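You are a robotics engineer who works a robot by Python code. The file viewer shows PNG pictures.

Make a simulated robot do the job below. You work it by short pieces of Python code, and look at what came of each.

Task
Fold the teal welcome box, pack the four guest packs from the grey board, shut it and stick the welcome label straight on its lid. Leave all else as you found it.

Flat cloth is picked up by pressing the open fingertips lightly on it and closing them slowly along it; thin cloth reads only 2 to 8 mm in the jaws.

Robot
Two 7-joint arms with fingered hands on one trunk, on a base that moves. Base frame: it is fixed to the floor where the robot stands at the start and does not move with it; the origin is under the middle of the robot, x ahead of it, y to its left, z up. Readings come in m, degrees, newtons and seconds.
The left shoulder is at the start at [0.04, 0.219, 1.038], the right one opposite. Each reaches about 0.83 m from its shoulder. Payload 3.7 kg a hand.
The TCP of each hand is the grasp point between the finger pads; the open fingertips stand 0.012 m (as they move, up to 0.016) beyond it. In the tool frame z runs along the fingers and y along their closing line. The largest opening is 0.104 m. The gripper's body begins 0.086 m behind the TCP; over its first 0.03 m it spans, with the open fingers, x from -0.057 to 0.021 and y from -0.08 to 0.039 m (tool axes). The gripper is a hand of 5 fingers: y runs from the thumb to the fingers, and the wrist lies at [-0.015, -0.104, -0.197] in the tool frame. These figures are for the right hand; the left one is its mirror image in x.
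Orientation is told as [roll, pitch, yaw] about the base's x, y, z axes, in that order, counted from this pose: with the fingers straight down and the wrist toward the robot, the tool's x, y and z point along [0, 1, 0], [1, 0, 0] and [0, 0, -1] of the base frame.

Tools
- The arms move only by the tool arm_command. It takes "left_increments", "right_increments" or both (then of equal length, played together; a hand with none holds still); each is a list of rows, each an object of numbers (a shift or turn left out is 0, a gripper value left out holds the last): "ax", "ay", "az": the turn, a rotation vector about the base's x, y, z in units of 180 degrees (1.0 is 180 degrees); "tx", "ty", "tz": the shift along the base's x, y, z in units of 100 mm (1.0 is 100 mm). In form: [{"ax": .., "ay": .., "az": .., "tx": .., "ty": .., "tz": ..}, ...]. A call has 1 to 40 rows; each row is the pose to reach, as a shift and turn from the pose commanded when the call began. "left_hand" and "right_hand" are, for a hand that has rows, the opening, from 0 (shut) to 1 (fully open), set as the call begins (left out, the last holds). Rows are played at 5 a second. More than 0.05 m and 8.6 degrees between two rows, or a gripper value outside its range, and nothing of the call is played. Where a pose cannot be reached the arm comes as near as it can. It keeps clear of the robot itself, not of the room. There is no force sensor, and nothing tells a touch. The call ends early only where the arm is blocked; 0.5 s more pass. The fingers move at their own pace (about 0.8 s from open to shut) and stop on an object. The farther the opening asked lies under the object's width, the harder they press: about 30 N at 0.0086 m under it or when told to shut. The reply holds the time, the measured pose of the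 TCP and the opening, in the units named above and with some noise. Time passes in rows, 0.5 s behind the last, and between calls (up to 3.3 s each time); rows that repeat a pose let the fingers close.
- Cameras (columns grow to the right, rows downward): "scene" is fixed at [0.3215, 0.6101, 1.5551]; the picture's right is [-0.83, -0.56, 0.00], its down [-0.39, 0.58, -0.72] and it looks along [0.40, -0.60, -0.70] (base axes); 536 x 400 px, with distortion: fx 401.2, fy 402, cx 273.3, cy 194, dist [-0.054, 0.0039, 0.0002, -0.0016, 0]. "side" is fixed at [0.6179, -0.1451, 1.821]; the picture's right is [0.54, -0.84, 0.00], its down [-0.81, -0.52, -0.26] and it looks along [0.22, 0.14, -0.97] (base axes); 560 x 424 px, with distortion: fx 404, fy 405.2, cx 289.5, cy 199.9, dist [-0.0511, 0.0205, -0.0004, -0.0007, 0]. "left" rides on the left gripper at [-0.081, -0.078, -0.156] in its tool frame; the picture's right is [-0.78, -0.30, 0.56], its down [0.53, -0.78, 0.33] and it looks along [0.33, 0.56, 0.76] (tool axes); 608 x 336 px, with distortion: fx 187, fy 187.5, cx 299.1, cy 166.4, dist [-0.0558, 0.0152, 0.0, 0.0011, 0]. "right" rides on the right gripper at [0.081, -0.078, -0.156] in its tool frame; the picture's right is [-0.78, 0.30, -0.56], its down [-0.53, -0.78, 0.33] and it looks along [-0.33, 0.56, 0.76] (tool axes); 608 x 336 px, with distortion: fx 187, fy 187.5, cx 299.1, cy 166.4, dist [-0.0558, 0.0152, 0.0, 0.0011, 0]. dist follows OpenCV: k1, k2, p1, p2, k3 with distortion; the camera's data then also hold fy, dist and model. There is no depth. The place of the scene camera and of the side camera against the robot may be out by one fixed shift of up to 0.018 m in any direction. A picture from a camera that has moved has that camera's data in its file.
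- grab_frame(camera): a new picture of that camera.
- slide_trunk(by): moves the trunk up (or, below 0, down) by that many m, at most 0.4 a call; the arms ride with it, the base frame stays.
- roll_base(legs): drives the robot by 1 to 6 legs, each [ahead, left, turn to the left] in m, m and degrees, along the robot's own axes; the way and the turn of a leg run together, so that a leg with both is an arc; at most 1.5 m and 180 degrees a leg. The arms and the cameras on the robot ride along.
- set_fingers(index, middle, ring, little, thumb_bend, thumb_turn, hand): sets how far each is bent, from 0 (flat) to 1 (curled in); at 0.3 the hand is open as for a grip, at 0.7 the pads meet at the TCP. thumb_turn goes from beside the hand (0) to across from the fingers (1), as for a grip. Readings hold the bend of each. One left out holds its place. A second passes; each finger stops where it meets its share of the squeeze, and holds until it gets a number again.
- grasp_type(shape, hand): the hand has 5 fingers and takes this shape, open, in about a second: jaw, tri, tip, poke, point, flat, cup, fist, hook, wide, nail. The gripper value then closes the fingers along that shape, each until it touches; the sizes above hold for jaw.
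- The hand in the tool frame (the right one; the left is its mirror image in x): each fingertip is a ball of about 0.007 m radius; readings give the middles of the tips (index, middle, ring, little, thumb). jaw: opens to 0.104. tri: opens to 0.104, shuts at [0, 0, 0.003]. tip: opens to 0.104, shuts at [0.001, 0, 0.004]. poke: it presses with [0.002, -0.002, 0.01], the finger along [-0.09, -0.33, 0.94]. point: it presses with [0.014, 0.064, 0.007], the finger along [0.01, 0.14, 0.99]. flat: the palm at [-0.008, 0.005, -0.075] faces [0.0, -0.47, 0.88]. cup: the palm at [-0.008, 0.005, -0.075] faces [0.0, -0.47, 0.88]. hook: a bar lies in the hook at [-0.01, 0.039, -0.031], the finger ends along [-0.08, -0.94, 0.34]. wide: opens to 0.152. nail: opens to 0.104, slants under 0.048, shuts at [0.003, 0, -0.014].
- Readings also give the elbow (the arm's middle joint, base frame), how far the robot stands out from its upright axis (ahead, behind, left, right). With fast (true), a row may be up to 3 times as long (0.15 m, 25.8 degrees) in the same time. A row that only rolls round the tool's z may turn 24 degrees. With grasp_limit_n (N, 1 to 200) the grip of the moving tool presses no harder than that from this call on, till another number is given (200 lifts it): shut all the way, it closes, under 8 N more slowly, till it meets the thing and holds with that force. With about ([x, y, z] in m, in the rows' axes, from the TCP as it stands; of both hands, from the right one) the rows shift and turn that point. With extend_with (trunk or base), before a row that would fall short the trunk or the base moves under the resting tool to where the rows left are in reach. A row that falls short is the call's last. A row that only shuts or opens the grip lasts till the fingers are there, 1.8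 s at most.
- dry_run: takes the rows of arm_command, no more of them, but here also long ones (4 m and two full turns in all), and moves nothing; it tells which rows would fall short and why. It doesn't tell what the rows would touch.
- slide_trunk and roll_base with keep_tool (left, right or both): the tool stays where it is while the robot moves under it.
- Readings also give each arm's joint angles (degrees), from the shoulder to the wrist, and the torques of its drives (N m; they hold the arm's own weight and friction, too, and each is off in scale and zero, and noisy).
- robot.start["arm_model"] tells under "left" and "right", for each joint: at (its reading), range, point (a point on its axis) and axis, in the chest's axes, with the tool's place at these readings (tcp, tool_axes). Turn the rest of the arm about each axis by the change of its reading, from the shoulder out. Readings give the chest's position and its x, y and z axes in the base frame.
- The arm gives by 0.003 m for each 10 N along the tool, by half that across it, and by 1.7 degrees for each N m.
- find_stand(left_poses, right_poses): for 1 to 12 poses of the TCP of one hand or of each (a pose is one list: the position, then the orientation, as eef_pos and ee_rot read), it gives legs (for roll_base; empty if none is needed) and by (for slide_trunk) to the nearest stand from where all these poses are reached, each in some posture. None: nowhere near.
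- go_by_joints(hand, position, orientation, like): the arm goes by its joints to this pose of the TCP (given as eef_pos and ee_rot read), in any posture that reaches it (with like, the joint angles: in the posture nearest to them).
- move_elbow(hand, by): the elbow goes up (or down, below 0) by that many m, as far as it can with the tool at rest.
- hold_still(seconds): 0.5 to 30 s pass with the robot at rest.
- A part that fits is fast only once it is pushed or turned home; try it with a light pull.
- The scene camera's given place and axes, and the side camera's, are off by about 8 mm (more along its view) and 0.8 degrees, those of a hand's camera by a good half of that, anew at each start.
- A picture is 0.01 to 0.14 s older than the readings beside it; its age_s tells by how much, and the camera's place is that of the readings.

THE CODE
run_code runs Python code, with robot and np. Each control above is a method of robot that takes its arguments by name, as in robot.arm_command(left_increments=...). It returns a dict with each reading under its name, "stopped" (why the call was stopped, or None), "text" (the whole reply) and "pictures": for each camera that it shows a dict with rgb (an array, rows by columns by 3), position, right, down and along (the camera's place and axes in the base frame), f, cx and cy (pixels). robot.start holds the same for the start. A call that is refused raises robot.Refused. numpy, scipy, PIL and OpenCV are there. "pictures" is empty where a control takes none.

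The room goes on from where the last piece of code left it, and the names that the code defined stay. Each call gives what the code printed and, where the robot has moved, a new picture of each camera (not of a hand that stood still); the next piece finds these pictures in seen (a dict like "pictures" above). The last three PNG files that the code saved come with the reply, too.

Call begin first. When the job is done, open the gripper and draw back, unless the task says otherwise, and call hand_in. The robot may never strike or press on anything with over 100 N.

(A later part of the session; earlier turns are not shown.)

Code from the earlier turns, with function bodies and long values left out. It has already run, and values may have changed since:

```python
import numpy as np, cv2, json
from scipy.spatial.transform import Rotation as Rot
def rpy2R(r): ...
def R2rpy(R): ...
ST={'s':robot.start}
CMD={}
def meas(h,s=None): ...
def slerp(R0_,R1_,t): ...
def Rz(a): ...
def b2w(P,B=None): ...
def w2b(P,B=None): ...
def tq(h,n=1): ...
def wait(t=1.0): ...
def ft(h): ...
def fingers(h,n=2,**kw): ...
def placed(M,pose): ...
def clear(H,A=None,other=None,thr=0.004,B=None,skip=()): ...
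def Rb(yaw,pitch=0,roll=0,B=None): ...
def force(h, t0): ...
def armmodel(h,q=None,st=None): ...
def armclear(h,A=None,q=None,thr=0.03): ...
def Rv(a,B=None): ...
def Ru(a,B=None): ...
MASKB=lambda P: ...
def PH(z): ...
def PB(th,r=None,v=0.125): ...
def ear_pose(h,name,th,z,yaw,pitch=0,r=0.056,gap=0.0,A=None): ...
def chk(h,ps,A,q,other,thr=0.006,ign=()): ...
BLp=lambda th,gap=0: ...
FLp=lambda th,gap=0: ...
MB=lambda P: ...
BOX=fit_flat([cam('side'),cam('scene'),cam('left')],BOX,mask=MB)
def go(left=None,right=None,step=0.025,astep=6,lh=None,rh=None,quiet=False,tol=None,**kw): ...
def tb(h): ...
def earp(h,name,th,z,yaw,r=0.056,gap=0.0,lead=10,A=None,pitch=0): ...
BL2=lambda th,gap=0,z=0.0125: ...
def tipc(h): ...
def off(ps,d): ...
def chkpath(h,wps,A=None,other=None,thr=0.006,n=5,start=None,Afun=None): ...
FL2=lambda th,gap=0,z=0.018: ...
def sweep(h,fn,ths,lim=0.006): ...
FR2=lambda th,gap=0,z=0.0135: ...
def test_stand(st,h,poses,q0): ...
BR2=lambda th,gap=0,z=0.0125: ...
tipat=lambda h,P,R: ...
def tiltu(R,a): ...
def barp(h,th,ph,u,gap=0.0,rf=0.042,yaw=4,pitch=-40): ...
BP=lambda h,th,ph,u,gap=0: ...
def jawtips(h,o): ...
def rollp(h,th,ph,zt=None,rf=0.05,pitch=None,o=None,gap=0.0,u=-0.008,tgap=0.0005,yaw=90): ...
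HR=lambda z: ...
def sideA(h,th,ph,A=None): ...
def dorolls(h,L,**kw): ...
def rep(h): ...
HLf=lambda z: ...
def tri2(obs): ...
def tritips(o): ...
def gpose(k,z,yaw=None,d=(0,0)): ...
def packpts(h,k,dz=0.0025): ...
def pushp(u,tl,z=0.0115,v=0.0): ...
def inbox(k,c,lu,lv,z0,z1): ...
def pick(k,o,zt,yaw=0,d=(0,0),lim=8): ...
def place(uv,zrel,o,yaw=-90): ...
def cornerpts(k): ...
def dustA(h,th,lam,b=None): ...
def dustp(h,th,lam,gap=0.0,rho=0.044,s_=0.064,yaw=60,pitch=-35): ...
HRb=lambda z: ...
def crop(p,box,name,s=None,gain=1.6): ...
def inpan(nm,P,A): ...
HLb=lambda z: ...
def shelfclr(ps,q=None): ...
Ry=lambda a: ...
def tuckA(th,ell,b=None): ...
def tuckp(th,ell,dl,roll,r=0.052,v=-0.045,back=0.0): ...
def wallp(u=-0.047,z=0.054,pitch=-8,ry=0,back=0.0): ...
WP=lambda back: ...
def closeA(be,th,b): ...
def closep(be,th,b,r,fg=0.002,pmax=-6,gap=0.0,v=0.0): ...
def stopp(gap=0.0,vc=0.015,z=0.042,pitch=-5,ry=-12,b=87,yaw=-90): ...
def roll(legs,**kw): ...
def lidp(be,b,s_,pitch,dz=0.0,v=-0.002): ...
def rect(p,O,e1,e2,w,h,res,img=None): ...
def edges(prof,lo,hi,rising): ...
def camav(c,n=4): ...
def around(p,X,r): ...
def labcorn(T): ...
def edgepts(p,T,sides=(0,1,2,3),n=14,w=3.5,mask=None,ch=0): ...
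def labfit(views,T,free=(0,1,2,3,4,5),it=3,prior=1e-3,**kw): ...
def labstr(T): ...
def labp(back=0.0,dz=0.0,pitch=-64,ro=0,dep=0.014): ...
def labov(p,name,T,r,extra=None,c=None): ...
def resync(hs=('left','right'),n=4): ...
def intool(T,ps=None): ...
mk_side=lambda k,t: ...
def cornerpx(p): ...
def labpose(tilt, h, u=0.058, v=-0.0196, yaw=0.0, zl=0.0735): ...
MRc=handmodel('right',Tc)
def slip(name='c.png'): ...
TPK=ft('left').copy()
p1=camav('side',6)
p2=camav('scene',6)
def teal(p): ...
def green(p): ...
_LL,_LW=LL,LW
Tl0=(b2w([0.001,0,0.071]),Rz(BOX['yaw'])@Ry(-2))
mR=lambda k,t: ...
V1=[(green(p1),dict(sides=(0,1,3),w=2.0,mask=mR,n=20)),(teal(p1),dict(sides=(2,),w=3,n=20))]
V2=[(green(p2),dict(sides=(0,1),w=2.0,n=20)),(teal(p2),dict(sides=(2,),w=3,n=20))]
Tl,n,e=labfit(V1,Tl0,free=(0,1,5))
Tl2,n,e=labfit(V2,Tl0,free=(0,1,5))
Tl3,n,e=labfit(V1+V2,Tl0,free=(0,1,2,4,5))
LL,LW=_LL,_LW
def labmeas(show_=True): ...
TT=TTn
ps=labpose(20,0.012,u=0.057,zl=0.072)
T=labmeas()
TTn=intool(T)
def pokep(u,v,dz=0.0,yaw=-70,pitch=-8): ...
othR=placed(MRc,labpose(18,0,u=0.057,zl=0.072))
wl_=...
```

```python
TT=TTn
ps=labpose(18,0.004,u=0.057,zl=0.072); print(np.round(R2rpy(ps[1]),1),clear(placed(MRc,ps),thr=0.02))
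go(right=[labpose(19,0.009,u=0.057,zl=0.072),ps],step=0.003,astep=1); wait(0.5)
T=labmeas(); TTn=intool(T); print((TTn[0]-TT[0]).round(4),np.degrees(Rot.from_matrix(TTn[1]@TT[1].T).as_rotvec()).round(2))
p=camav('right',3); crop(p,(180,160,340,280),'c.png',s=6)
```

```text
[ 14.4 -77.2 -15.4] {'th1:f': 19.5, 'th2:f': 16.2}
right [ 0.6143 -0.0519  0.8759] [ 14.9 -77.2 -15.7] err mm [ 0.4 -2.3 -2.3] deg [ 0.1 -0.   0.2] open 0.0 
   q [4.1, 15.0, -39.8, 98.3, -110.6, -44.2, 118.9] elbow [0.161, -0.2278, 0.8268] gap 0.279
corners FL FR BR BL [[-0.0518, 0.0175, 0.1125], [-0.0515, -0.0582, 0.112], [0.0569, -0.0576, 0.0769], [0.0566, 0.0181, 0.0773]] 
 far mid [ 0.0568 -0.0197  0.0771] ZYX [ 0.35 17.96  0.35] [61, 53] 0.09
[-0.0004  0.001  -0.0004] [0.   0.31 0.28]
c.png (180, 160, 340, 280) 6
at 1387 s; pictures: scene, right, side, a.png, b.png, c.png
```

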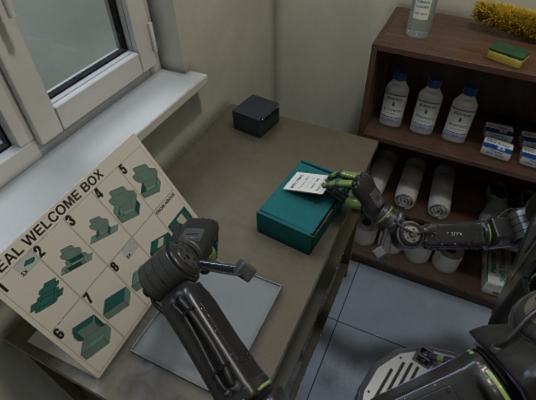

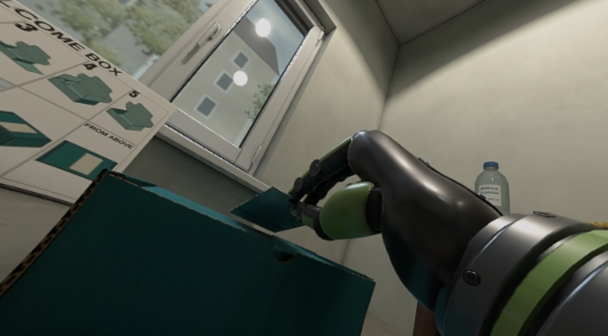

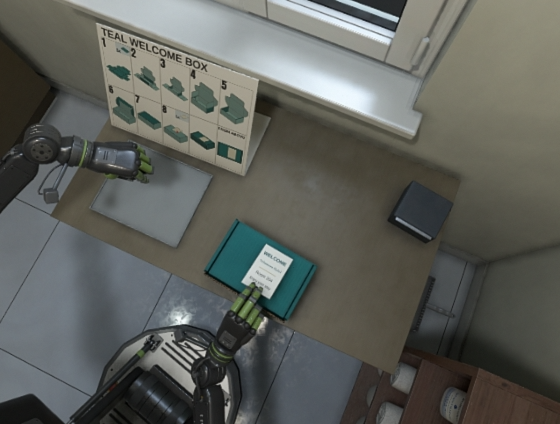

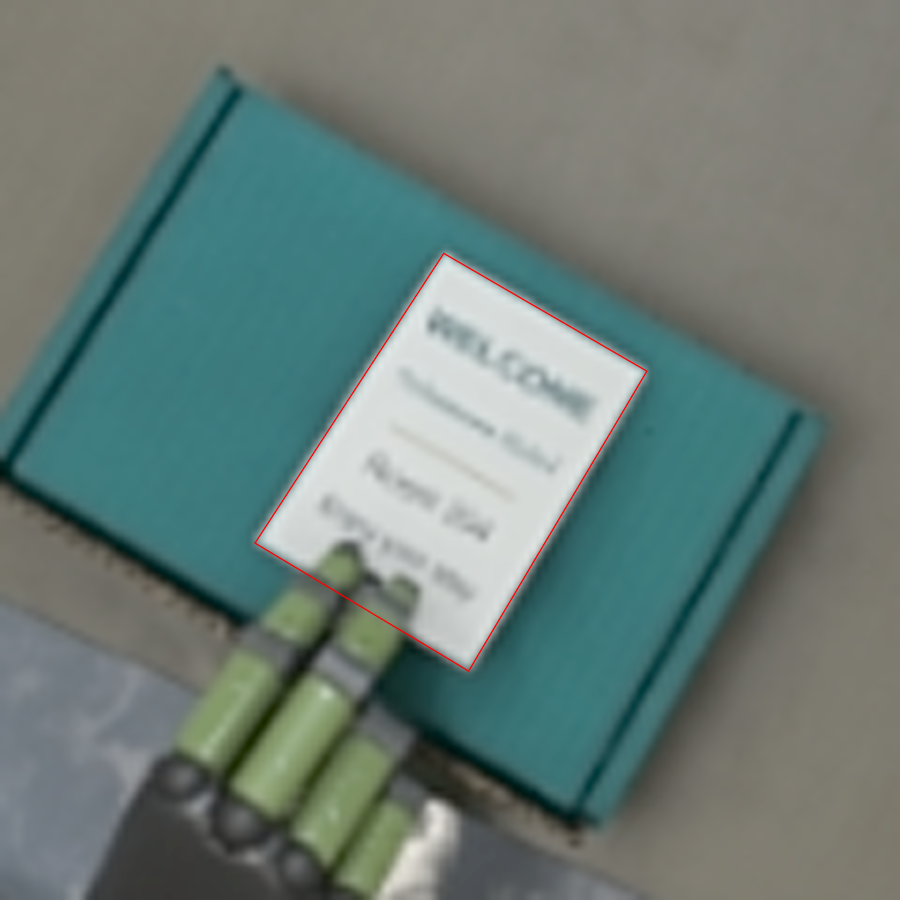

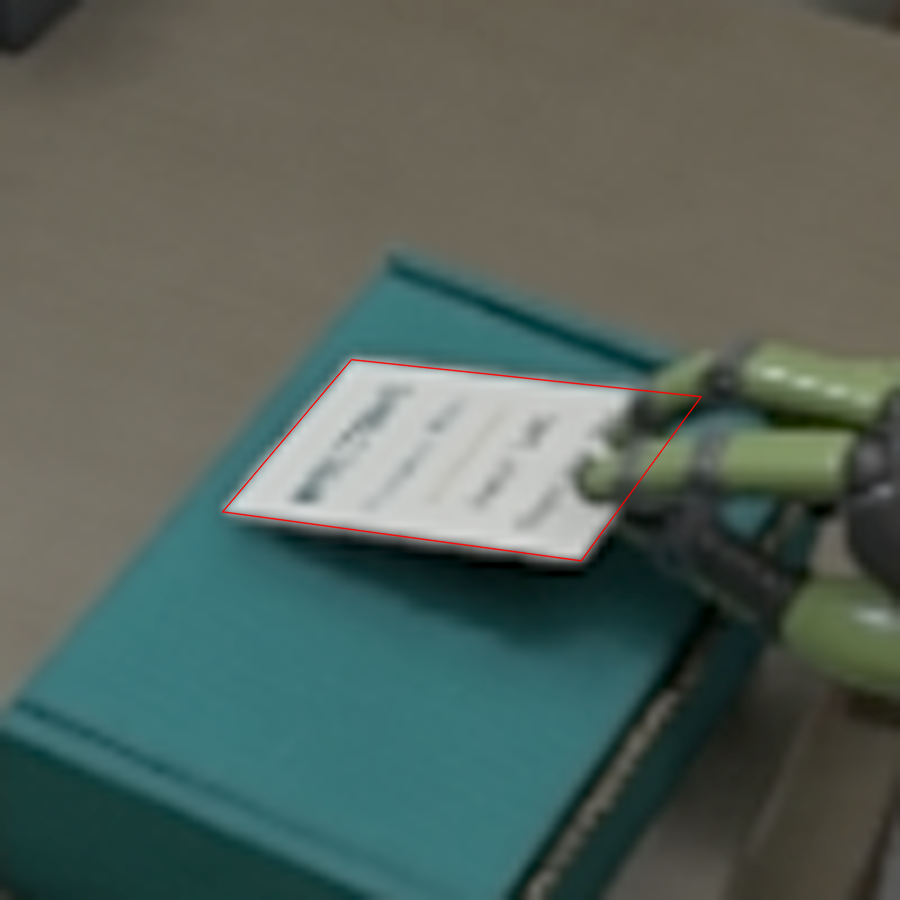

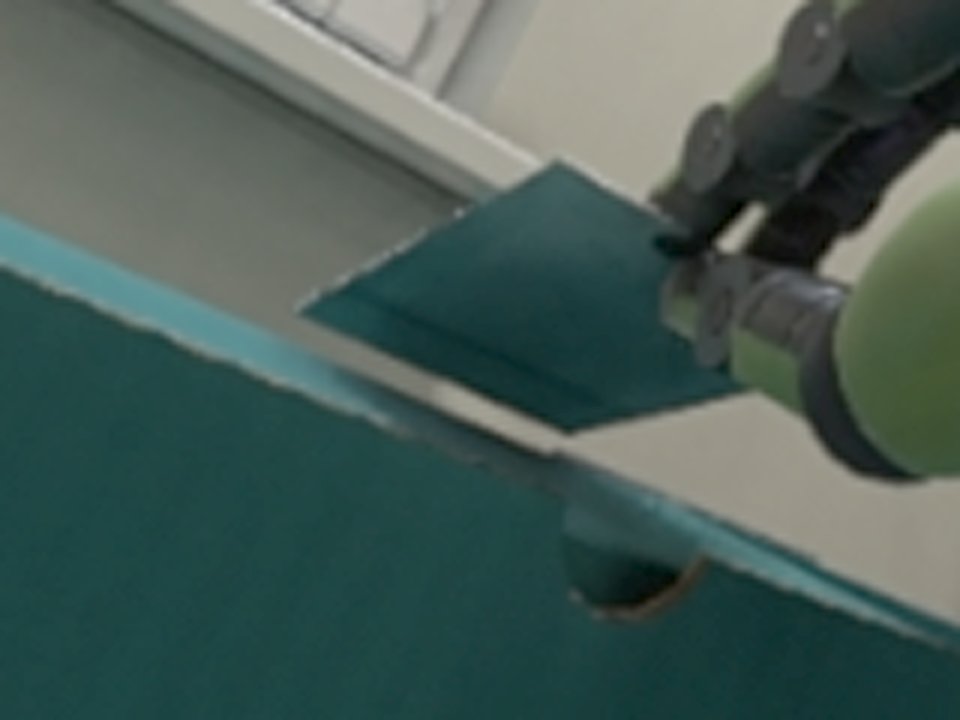

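```python
TT=(TTn[0],slerp(TT[1],TTn[1],0.7))
go(right=[labpose(18,0.001,u=0.057,zl=0.072),labpose(17.5,-0.002,u=0.057,zl=0.072),labpose(17,-0.004,u=0.0565,zl=0.072)],step=0.002,astep=1); wait(0.5)
T=labmeas()
p=camav('right',3); crop(p,(180,160,340,280),'c.png',s=6); print(tb('right')[[0,1,4]].round(4),clear(placed(MRc,meas('right')),thr=0.02))
```

```text
right [ 0.6144 -0.0488  0.8667] [ 14.4 -78.  -15.7] err mm [ 1.4  0.1 -0.6] deg [-0.   0.2 -0.1] open 0.0 
   q [4.7, 14.7, -41.3, 95.2, -112.8, -46.9, 121.3] elbow [0.1635, -0.2304, 0.8298] gap 0.276
corners FL FR BR BL [[-0.0514, 0.0195, 0.1007], [-0.0528, -0.0562, 0.1004], [0.0576, -0.0582, 0.072], [0.059, 0.0175, 0.0724]] 
 far mid [ 0.0583 -0.0203  0.0722] ZYX [-1.04 14.4   0.26] [61, 53] 0.08
c.png (180, 160, 340, 280) 6
[[-0.0431 -0.0077  0.1041]
 [-0.0438 -0.0268  0.1036]
 [-0.0468 -0.0165  0.095 ]] {'th1:f': 11.6, 'th2:f': 4.8, 'thT:f': 11.6, 'th2:l': 10.4, 'thT:l': 10.9, 'th2:t': 10.6, 'thT:t': 11.8}
at 1389 s; pictures: scene, right, side, a.png, b.png, c.png
```

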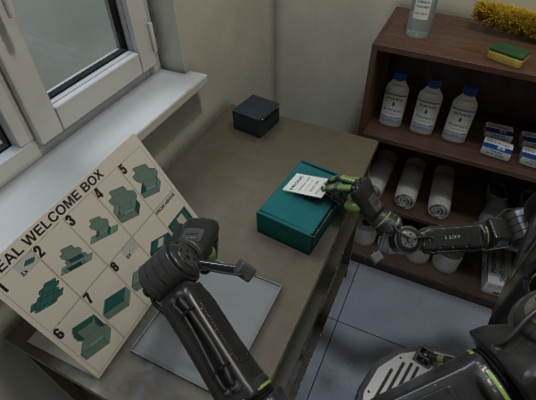

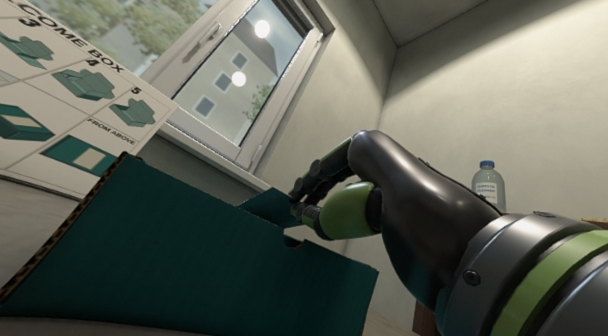

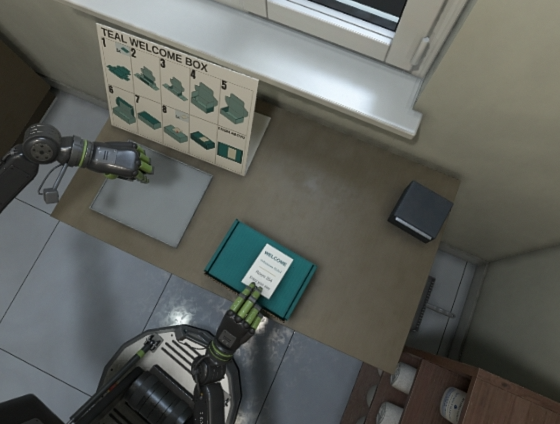

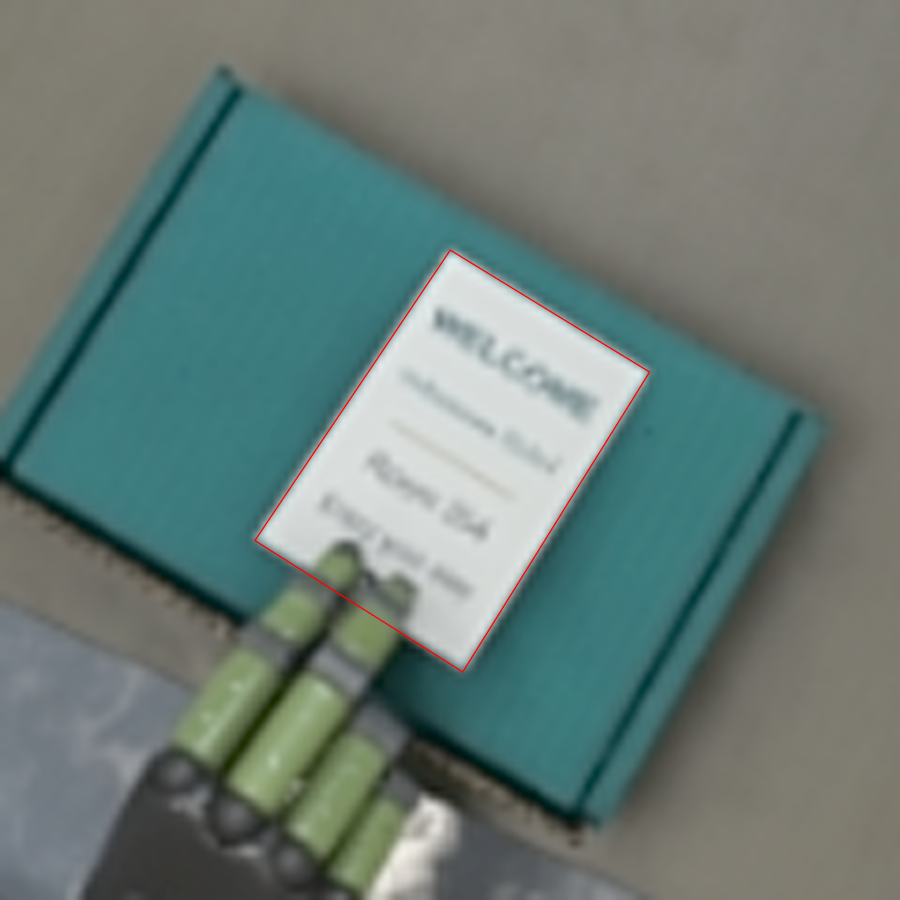

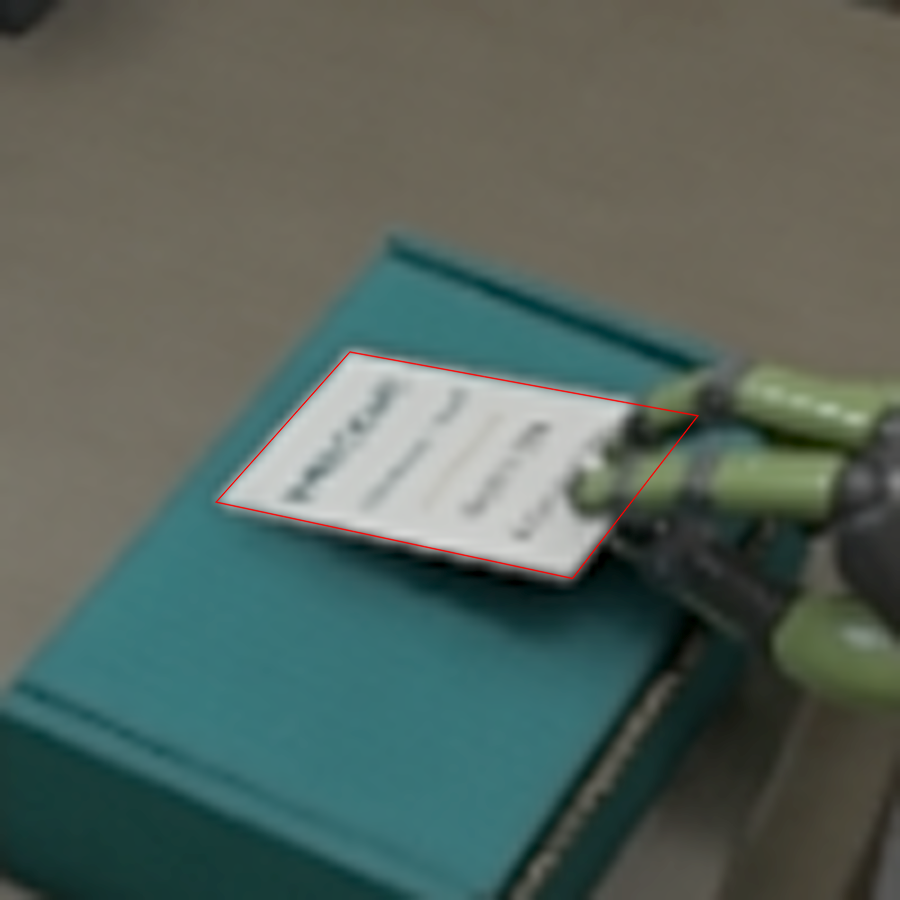

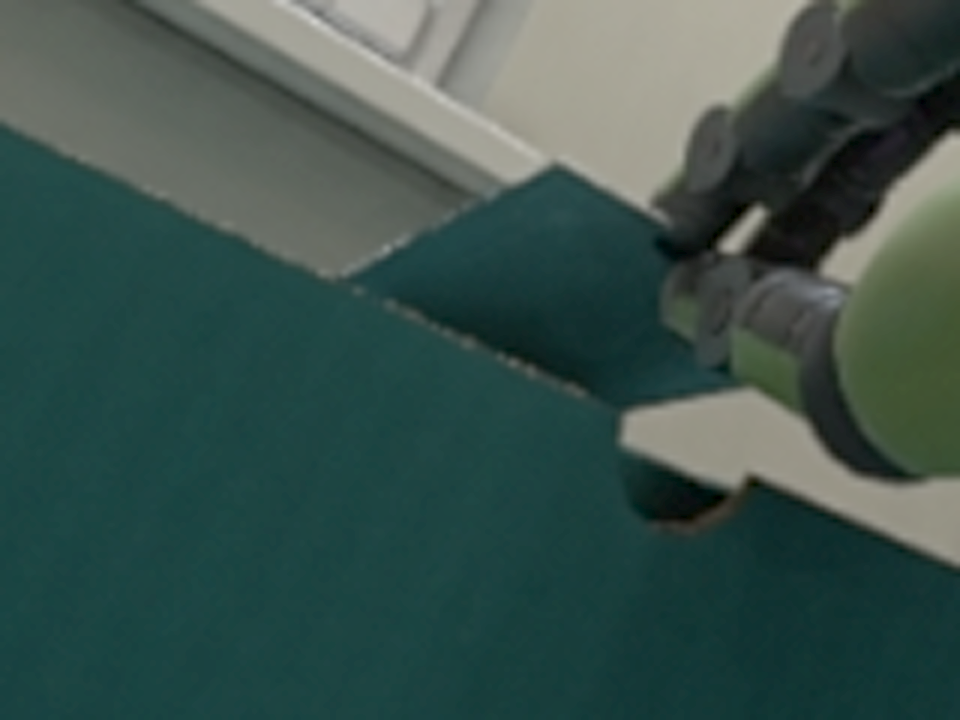

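```python
def correct(T,gain=1.0):
    Cn=labcorn(T); far=Cn[2:].mean(0); fb=w2b(far); yw=Rot.from_matrix(Rz(-BOX['yaw'])@T[1]).as_euler('ZYX',degrees=True)[0]
    dR=Rz(-yw*gain); d=Rz(BOX['yaw'])@np.array([0.057-fb[0],-0.0196-fb[1],0])*gain
    return (far+d+dR@(CMD['right'][0]-far),dR@CMD['right'][1])
go(right=[correct(T)]*2,step=0.002,astep=1); wait(0.5)
T=labmeas()
```

```text
right [ 0.6133 -0.0516  0.8663] [ 15.1 -78.1 -15.1] err mm [ 1.6 -1.4 -1. ] deg [0.1 0.1 0.1] open 0.0 
   q [4.8, 16.0, -41.6, 95.7, -113.0, -46.6, 122.8] elbow [0.1605, -0.2359, 0.8283] gap 0.271
corners FL FR BR BL [[-0.0542, 0.0176, 0.1007], [-0.0539, -0.0581, 0.1002], [0.0566, -0.0575, 0.0721], [0.0563, 0.0182, 0.0725]] 
 far mid [ 0.0565 -0.0196  0.0723] ZYX [ 0.31 14.3   0.34] [61, 53] 0.08
at 1390 s; pictures: scene, side, a.png, b.png
```

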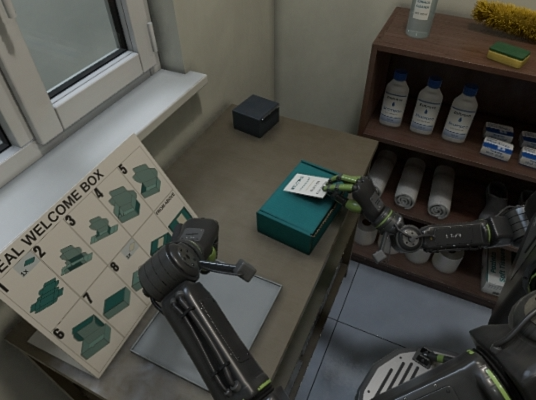

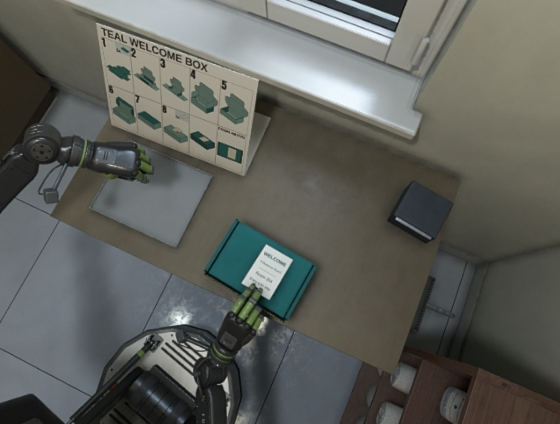

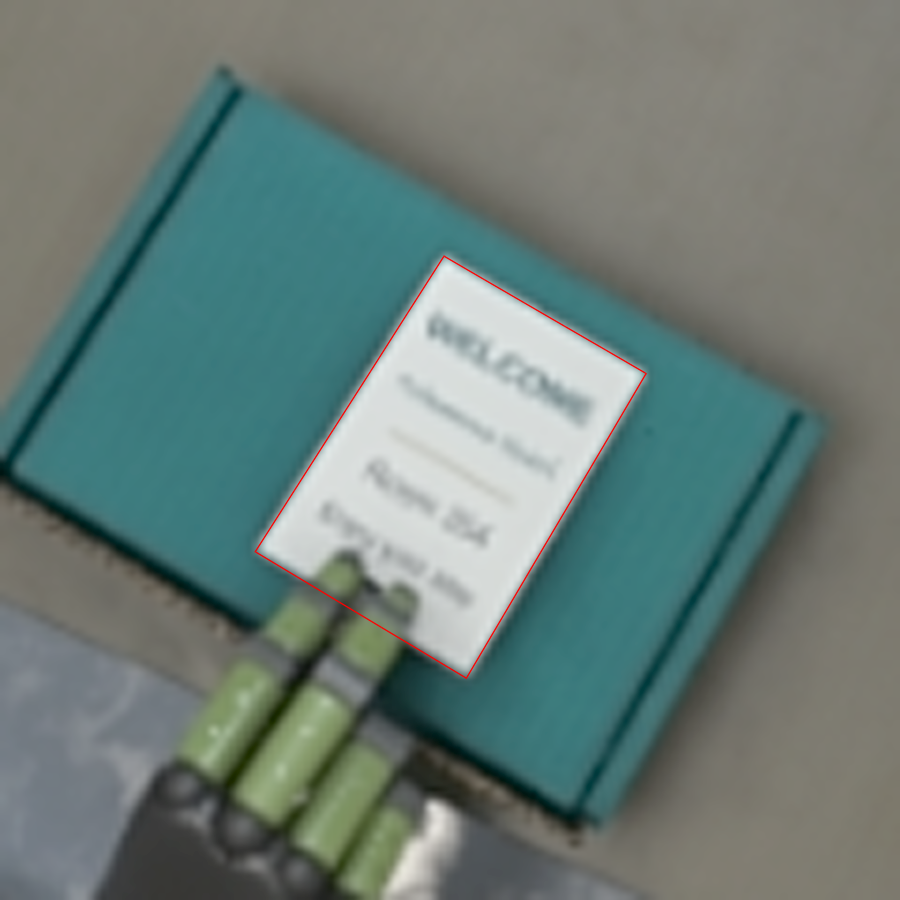

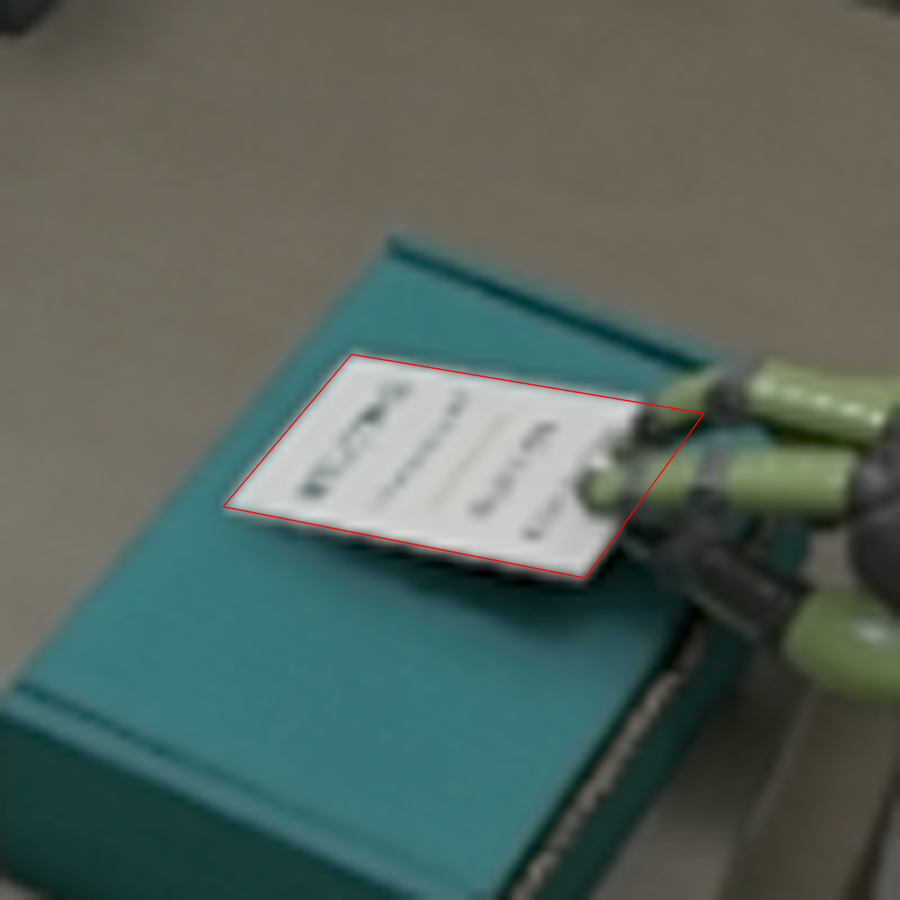

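```python
othR=placed(MRc,meas('right'))
go(left=[wl_[0],pokep(0.05,0.07,0.05),pokep(0.047,-0.0196,0.025),pokep(0.047,-0.0196,0.014)],step=0.015); wait(0.5)
print(tb('left')[0].round(4))
p1=camav('side',5); Tlast=T
def sidemeas(p1,T,mask,free=(0,1,5)):
    T2,n,e=labfit([(p1,dict(mask=mask,n=24))],T,free=free,it=3); Cb=w2b(labcorn(T2)); Rl=Rz(-BOX['yaw'])@T2[1]
    print('far mid',Cb[2:].mean(0).round(4),'centre',Cb.mean(0).round(4),'ZYX',Rot.from_matrix(Rl).as_euler('ZYX',degrees=True).round(2),n,e); return T2
T2=sidemeas(p1,T,lambda k,t:(k==0 and t>0.15) or (k==2 and t>0.3) or (k==3 and t<0.6))
labov(p1,'a.png',T2,60); p=camav('left',3); crop(p,(240,120,440,300),'b.png',s=5)
```

```text
left [ 0.7098 -0.0467  0.8589] [  0.3  -7.8 -67. ] err mm [-1.1 -0.1 -0.7] deg [ 0.3 -0.2  0.2] open 0.0 
   q [64.5, 4.9, -55.8, 55.4, 69.9, -57.5, -27.7] elbow [0.4479, 0.2684, 1.015] 
[ 0.046  -0.0196  0.0916]
far mid [ 0.0561 -0.0233  0.0723] centre [ 0.0008 -0.0224  0.0864] ZYX [-0.94 14.3   0.34] [40] 0.06
b.png (240, 120, 440, 300) 5
at 1397 s; pictures: scene, left, side, a.png, b.png
```

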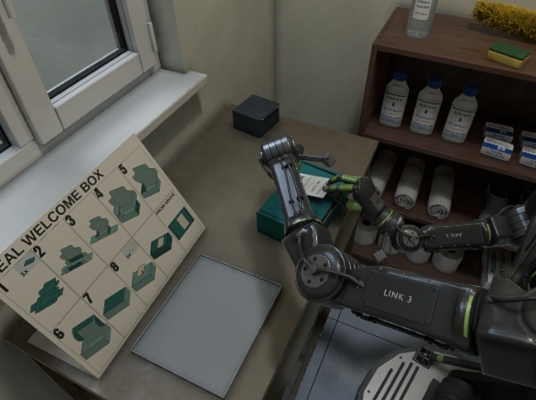

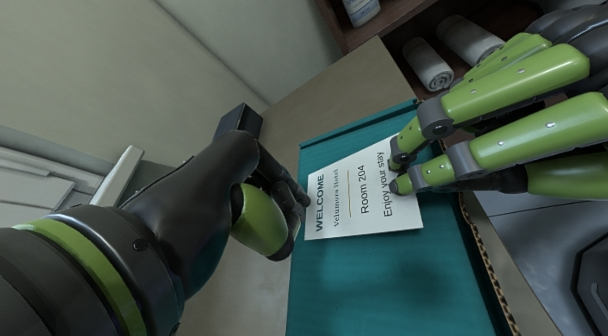

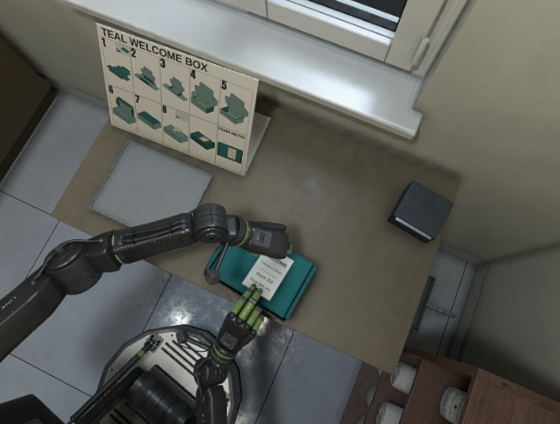

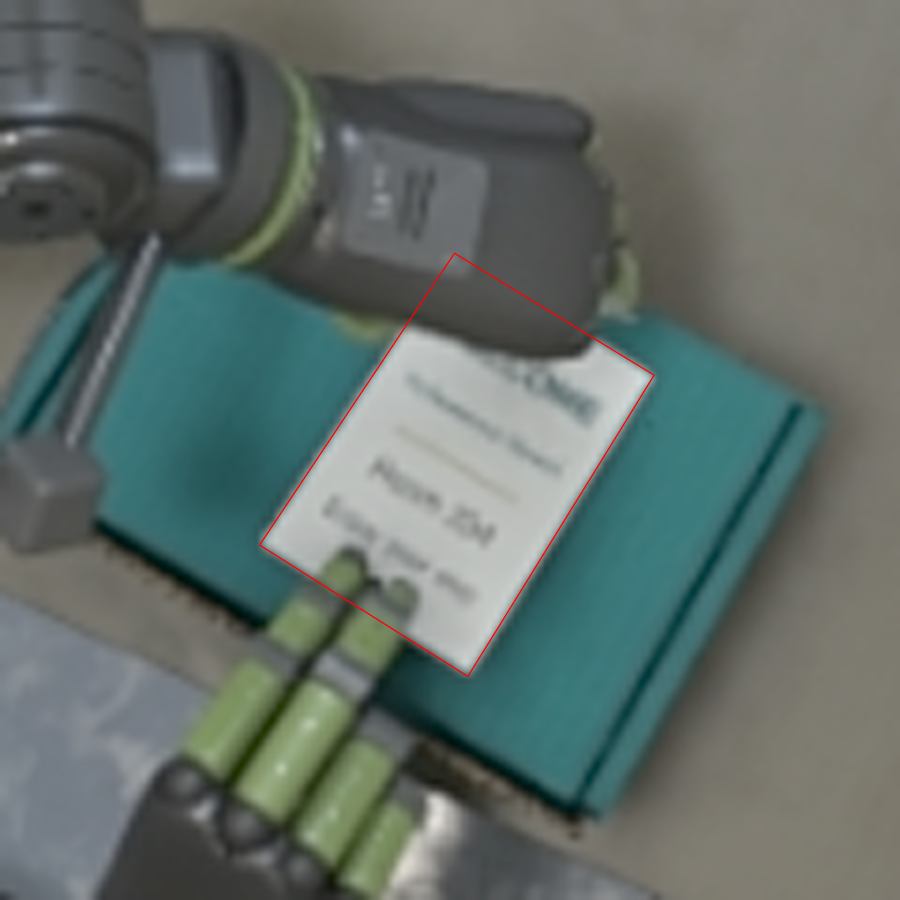

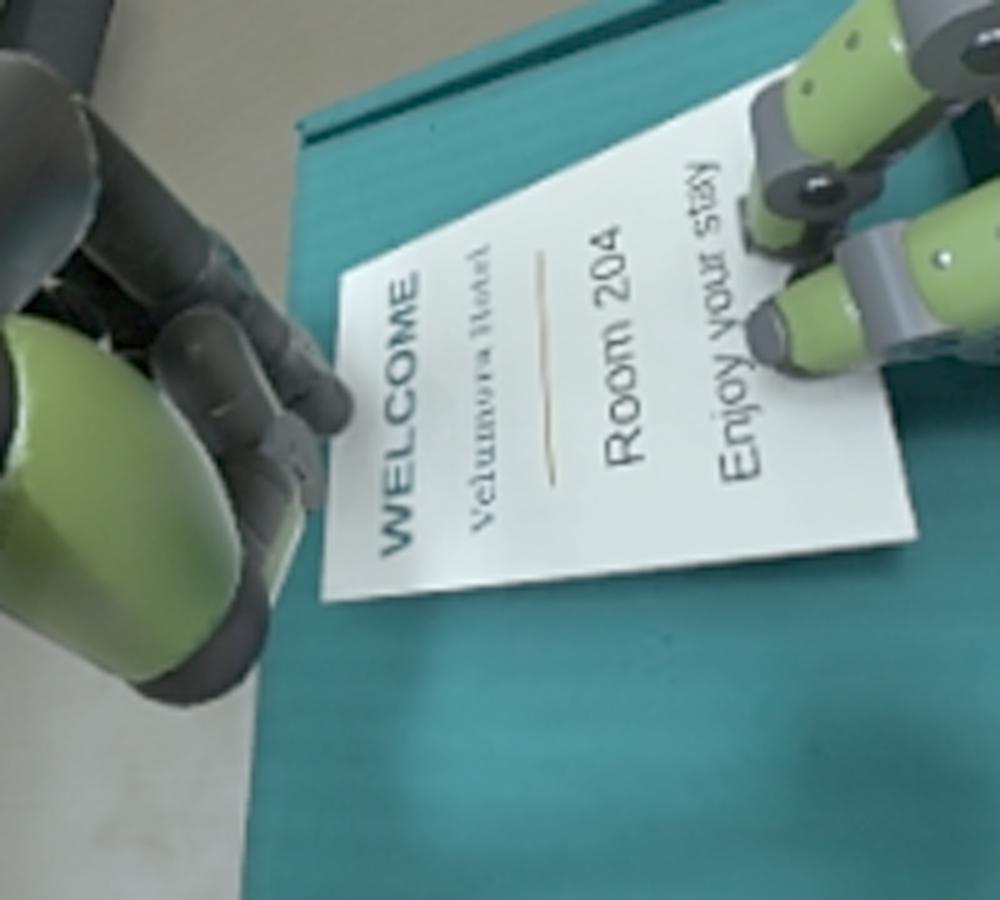

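```python
MK=lambda k,t:(k==0 and t>0.15) or (k==2 and t>0.3) or (k==3 and t<0.6)
go(left=pokep(0.046,-0.0196,0.008),step=0.004,quiet=True)
ok=False
for i in range(6):
    p1=camav('side',4); T2=sidemeas(p1,T2,MK)
    fb=w2b(labcorn(T2)[2:].mean(0)); yw=Rot.from_matrix(Rz(-BOX['yaw'])@T2[1]).as_euler('ZYX',degrees=True)[0]
    if abs(yw)<0.35 and abs(fb[1]+0.0196)<0.0012 and abs(fb[0]-0.0572)<0.0013: ok=True; break
    go(right=[correct(T2,0.8)]*2,step=0.002,astep=1,quiet=True)
print(ok)
if ok:
    t0l=tq('left').copy()
    for dz in (0.002,-0.001,-0.004):
        go(left=pokep(0.046,-0.0196,dz),step=0.002,quiet=True,tol=0.012); print(dz,force('left',t0l),tb('left')[0].round(4))
    wait(1.0)
    p1=camav('side',4); T2=sidemeas(p1,T2,MK)
labov(p1,'a.png',T2,60); p=camav('left',3); crop(p,(240,120,440,300),'b.png',s=5)
```

```text
far mid [ 0.0561 -0.0232  0.0723] centre [ 0.0008 -0.0223  0.0864] ZYX [-0.95 14.3   0.34] [39] 0.07
far mid [ 0.0572 -0.0202  0.0723] centre [ 0.002  -0.02    0.0864] ZYX [-0.31 14.3   0.34] [38] 0.07
True
0.002 [-0.6 -1.3 -2.5] [ 0.0455 -0.0197  0.0833]
-0.001 [-2.1 -0.9 -6.9] [ 0.0464 -0.0208  0.0836]
-0.004 [ -1.2  -0.1 -10. ] [ 0.0468 -0.0211  0.0829]
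far mid [ 0.0569 -0.0196  0.0723] centre [ 0.0017 -0.0193  0.0864] ZYX [-0.34 14.3   0.34] [38] 0.07
b.png (240, 120, 440, 300) 5
at 1403 s; pictures: scene, left, side, a.png, b.png
```

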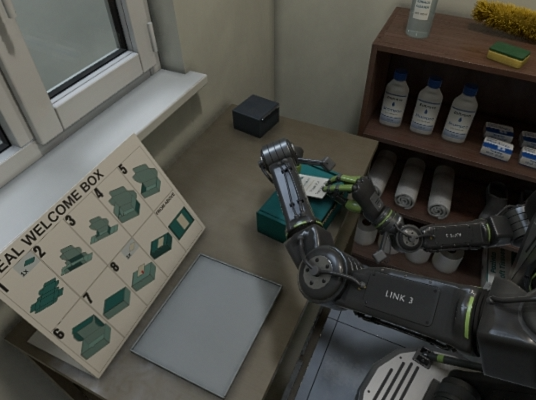

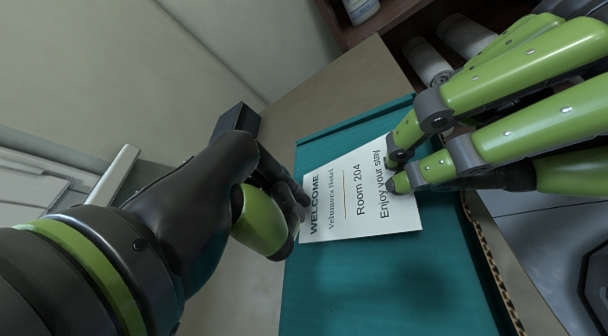

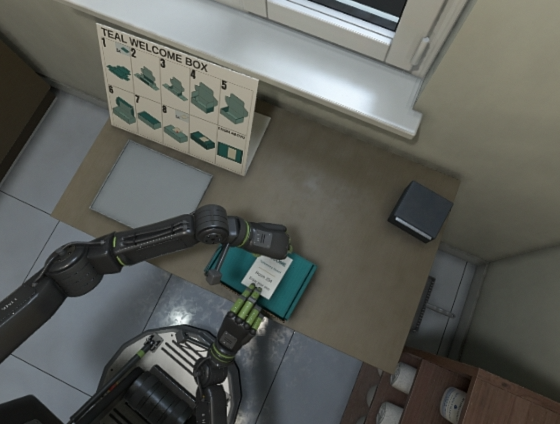

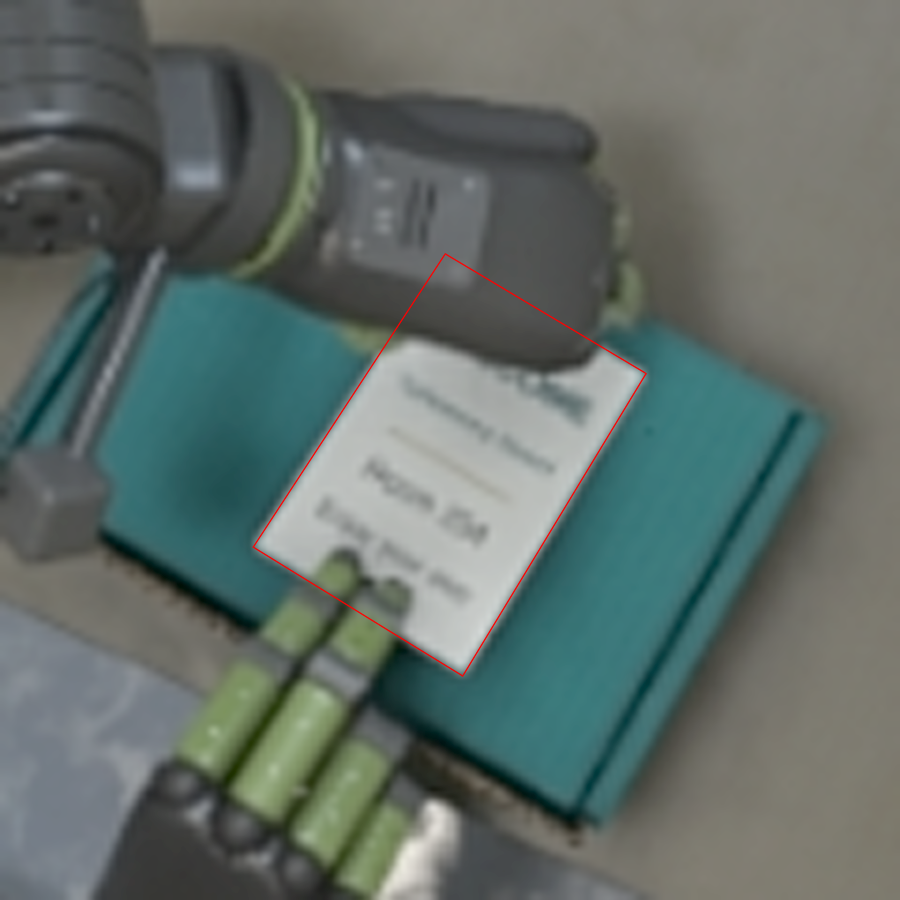

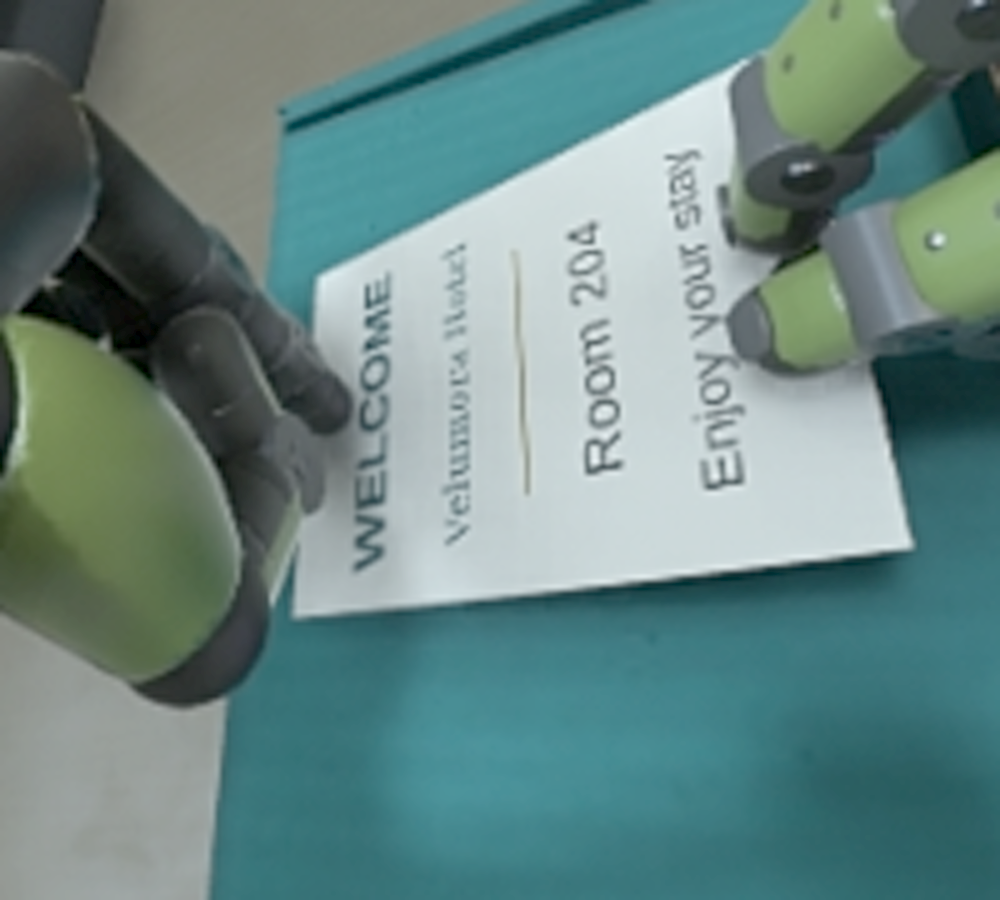

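```python
go(left=pokep(0.046,-0.0196,0.0),step=0.002,quiet=True,tol=0.012); print(force('left',t0l)); print(ST['s']['right_bend'])
print(fingers('right',1,index=0.5,middle=0.5).round(4),ST['s']['right_bend'])
p1=camav('side',4); T2=sidemeas(p1,T2,MK)
labov(p1,'a.png',T2,60); p=camav('left',3); crop(p,(240,120,440,300),'b.png',s=5); p=camav('right',3); crop(p,(180,130,370,280),'c.png',s=5)
```

```text
[-1.3 -1.8 -6.2]
[0.71, 0.71, 1.0, 1.0, 0.69, 1.0]
[[ 0.0082  0.0149  0.0059]
 [-0.0077  0.0219  0.0048]
 [-0.025  -0.0044 -0.0658]
 [-0.0369 -0.0062 -0.0705]
 [-0.0014 -0.0088  0.0035]] [0.62, 0.59, 1.0, 1.0, 0.69, 1.0]
far mid [ 0.0565 -0.0198  0.0723] centre [ 0.0012 -0.0193  0.0864] ZYX [-0.58 14.3   0.34] [38] 0.47
b.png (240, 120, 440, 300) 5
c.png (180, 130, 370, 280) 5
at 1405 s; pictures: scene, right, side, a.png, b.png, c.png
```

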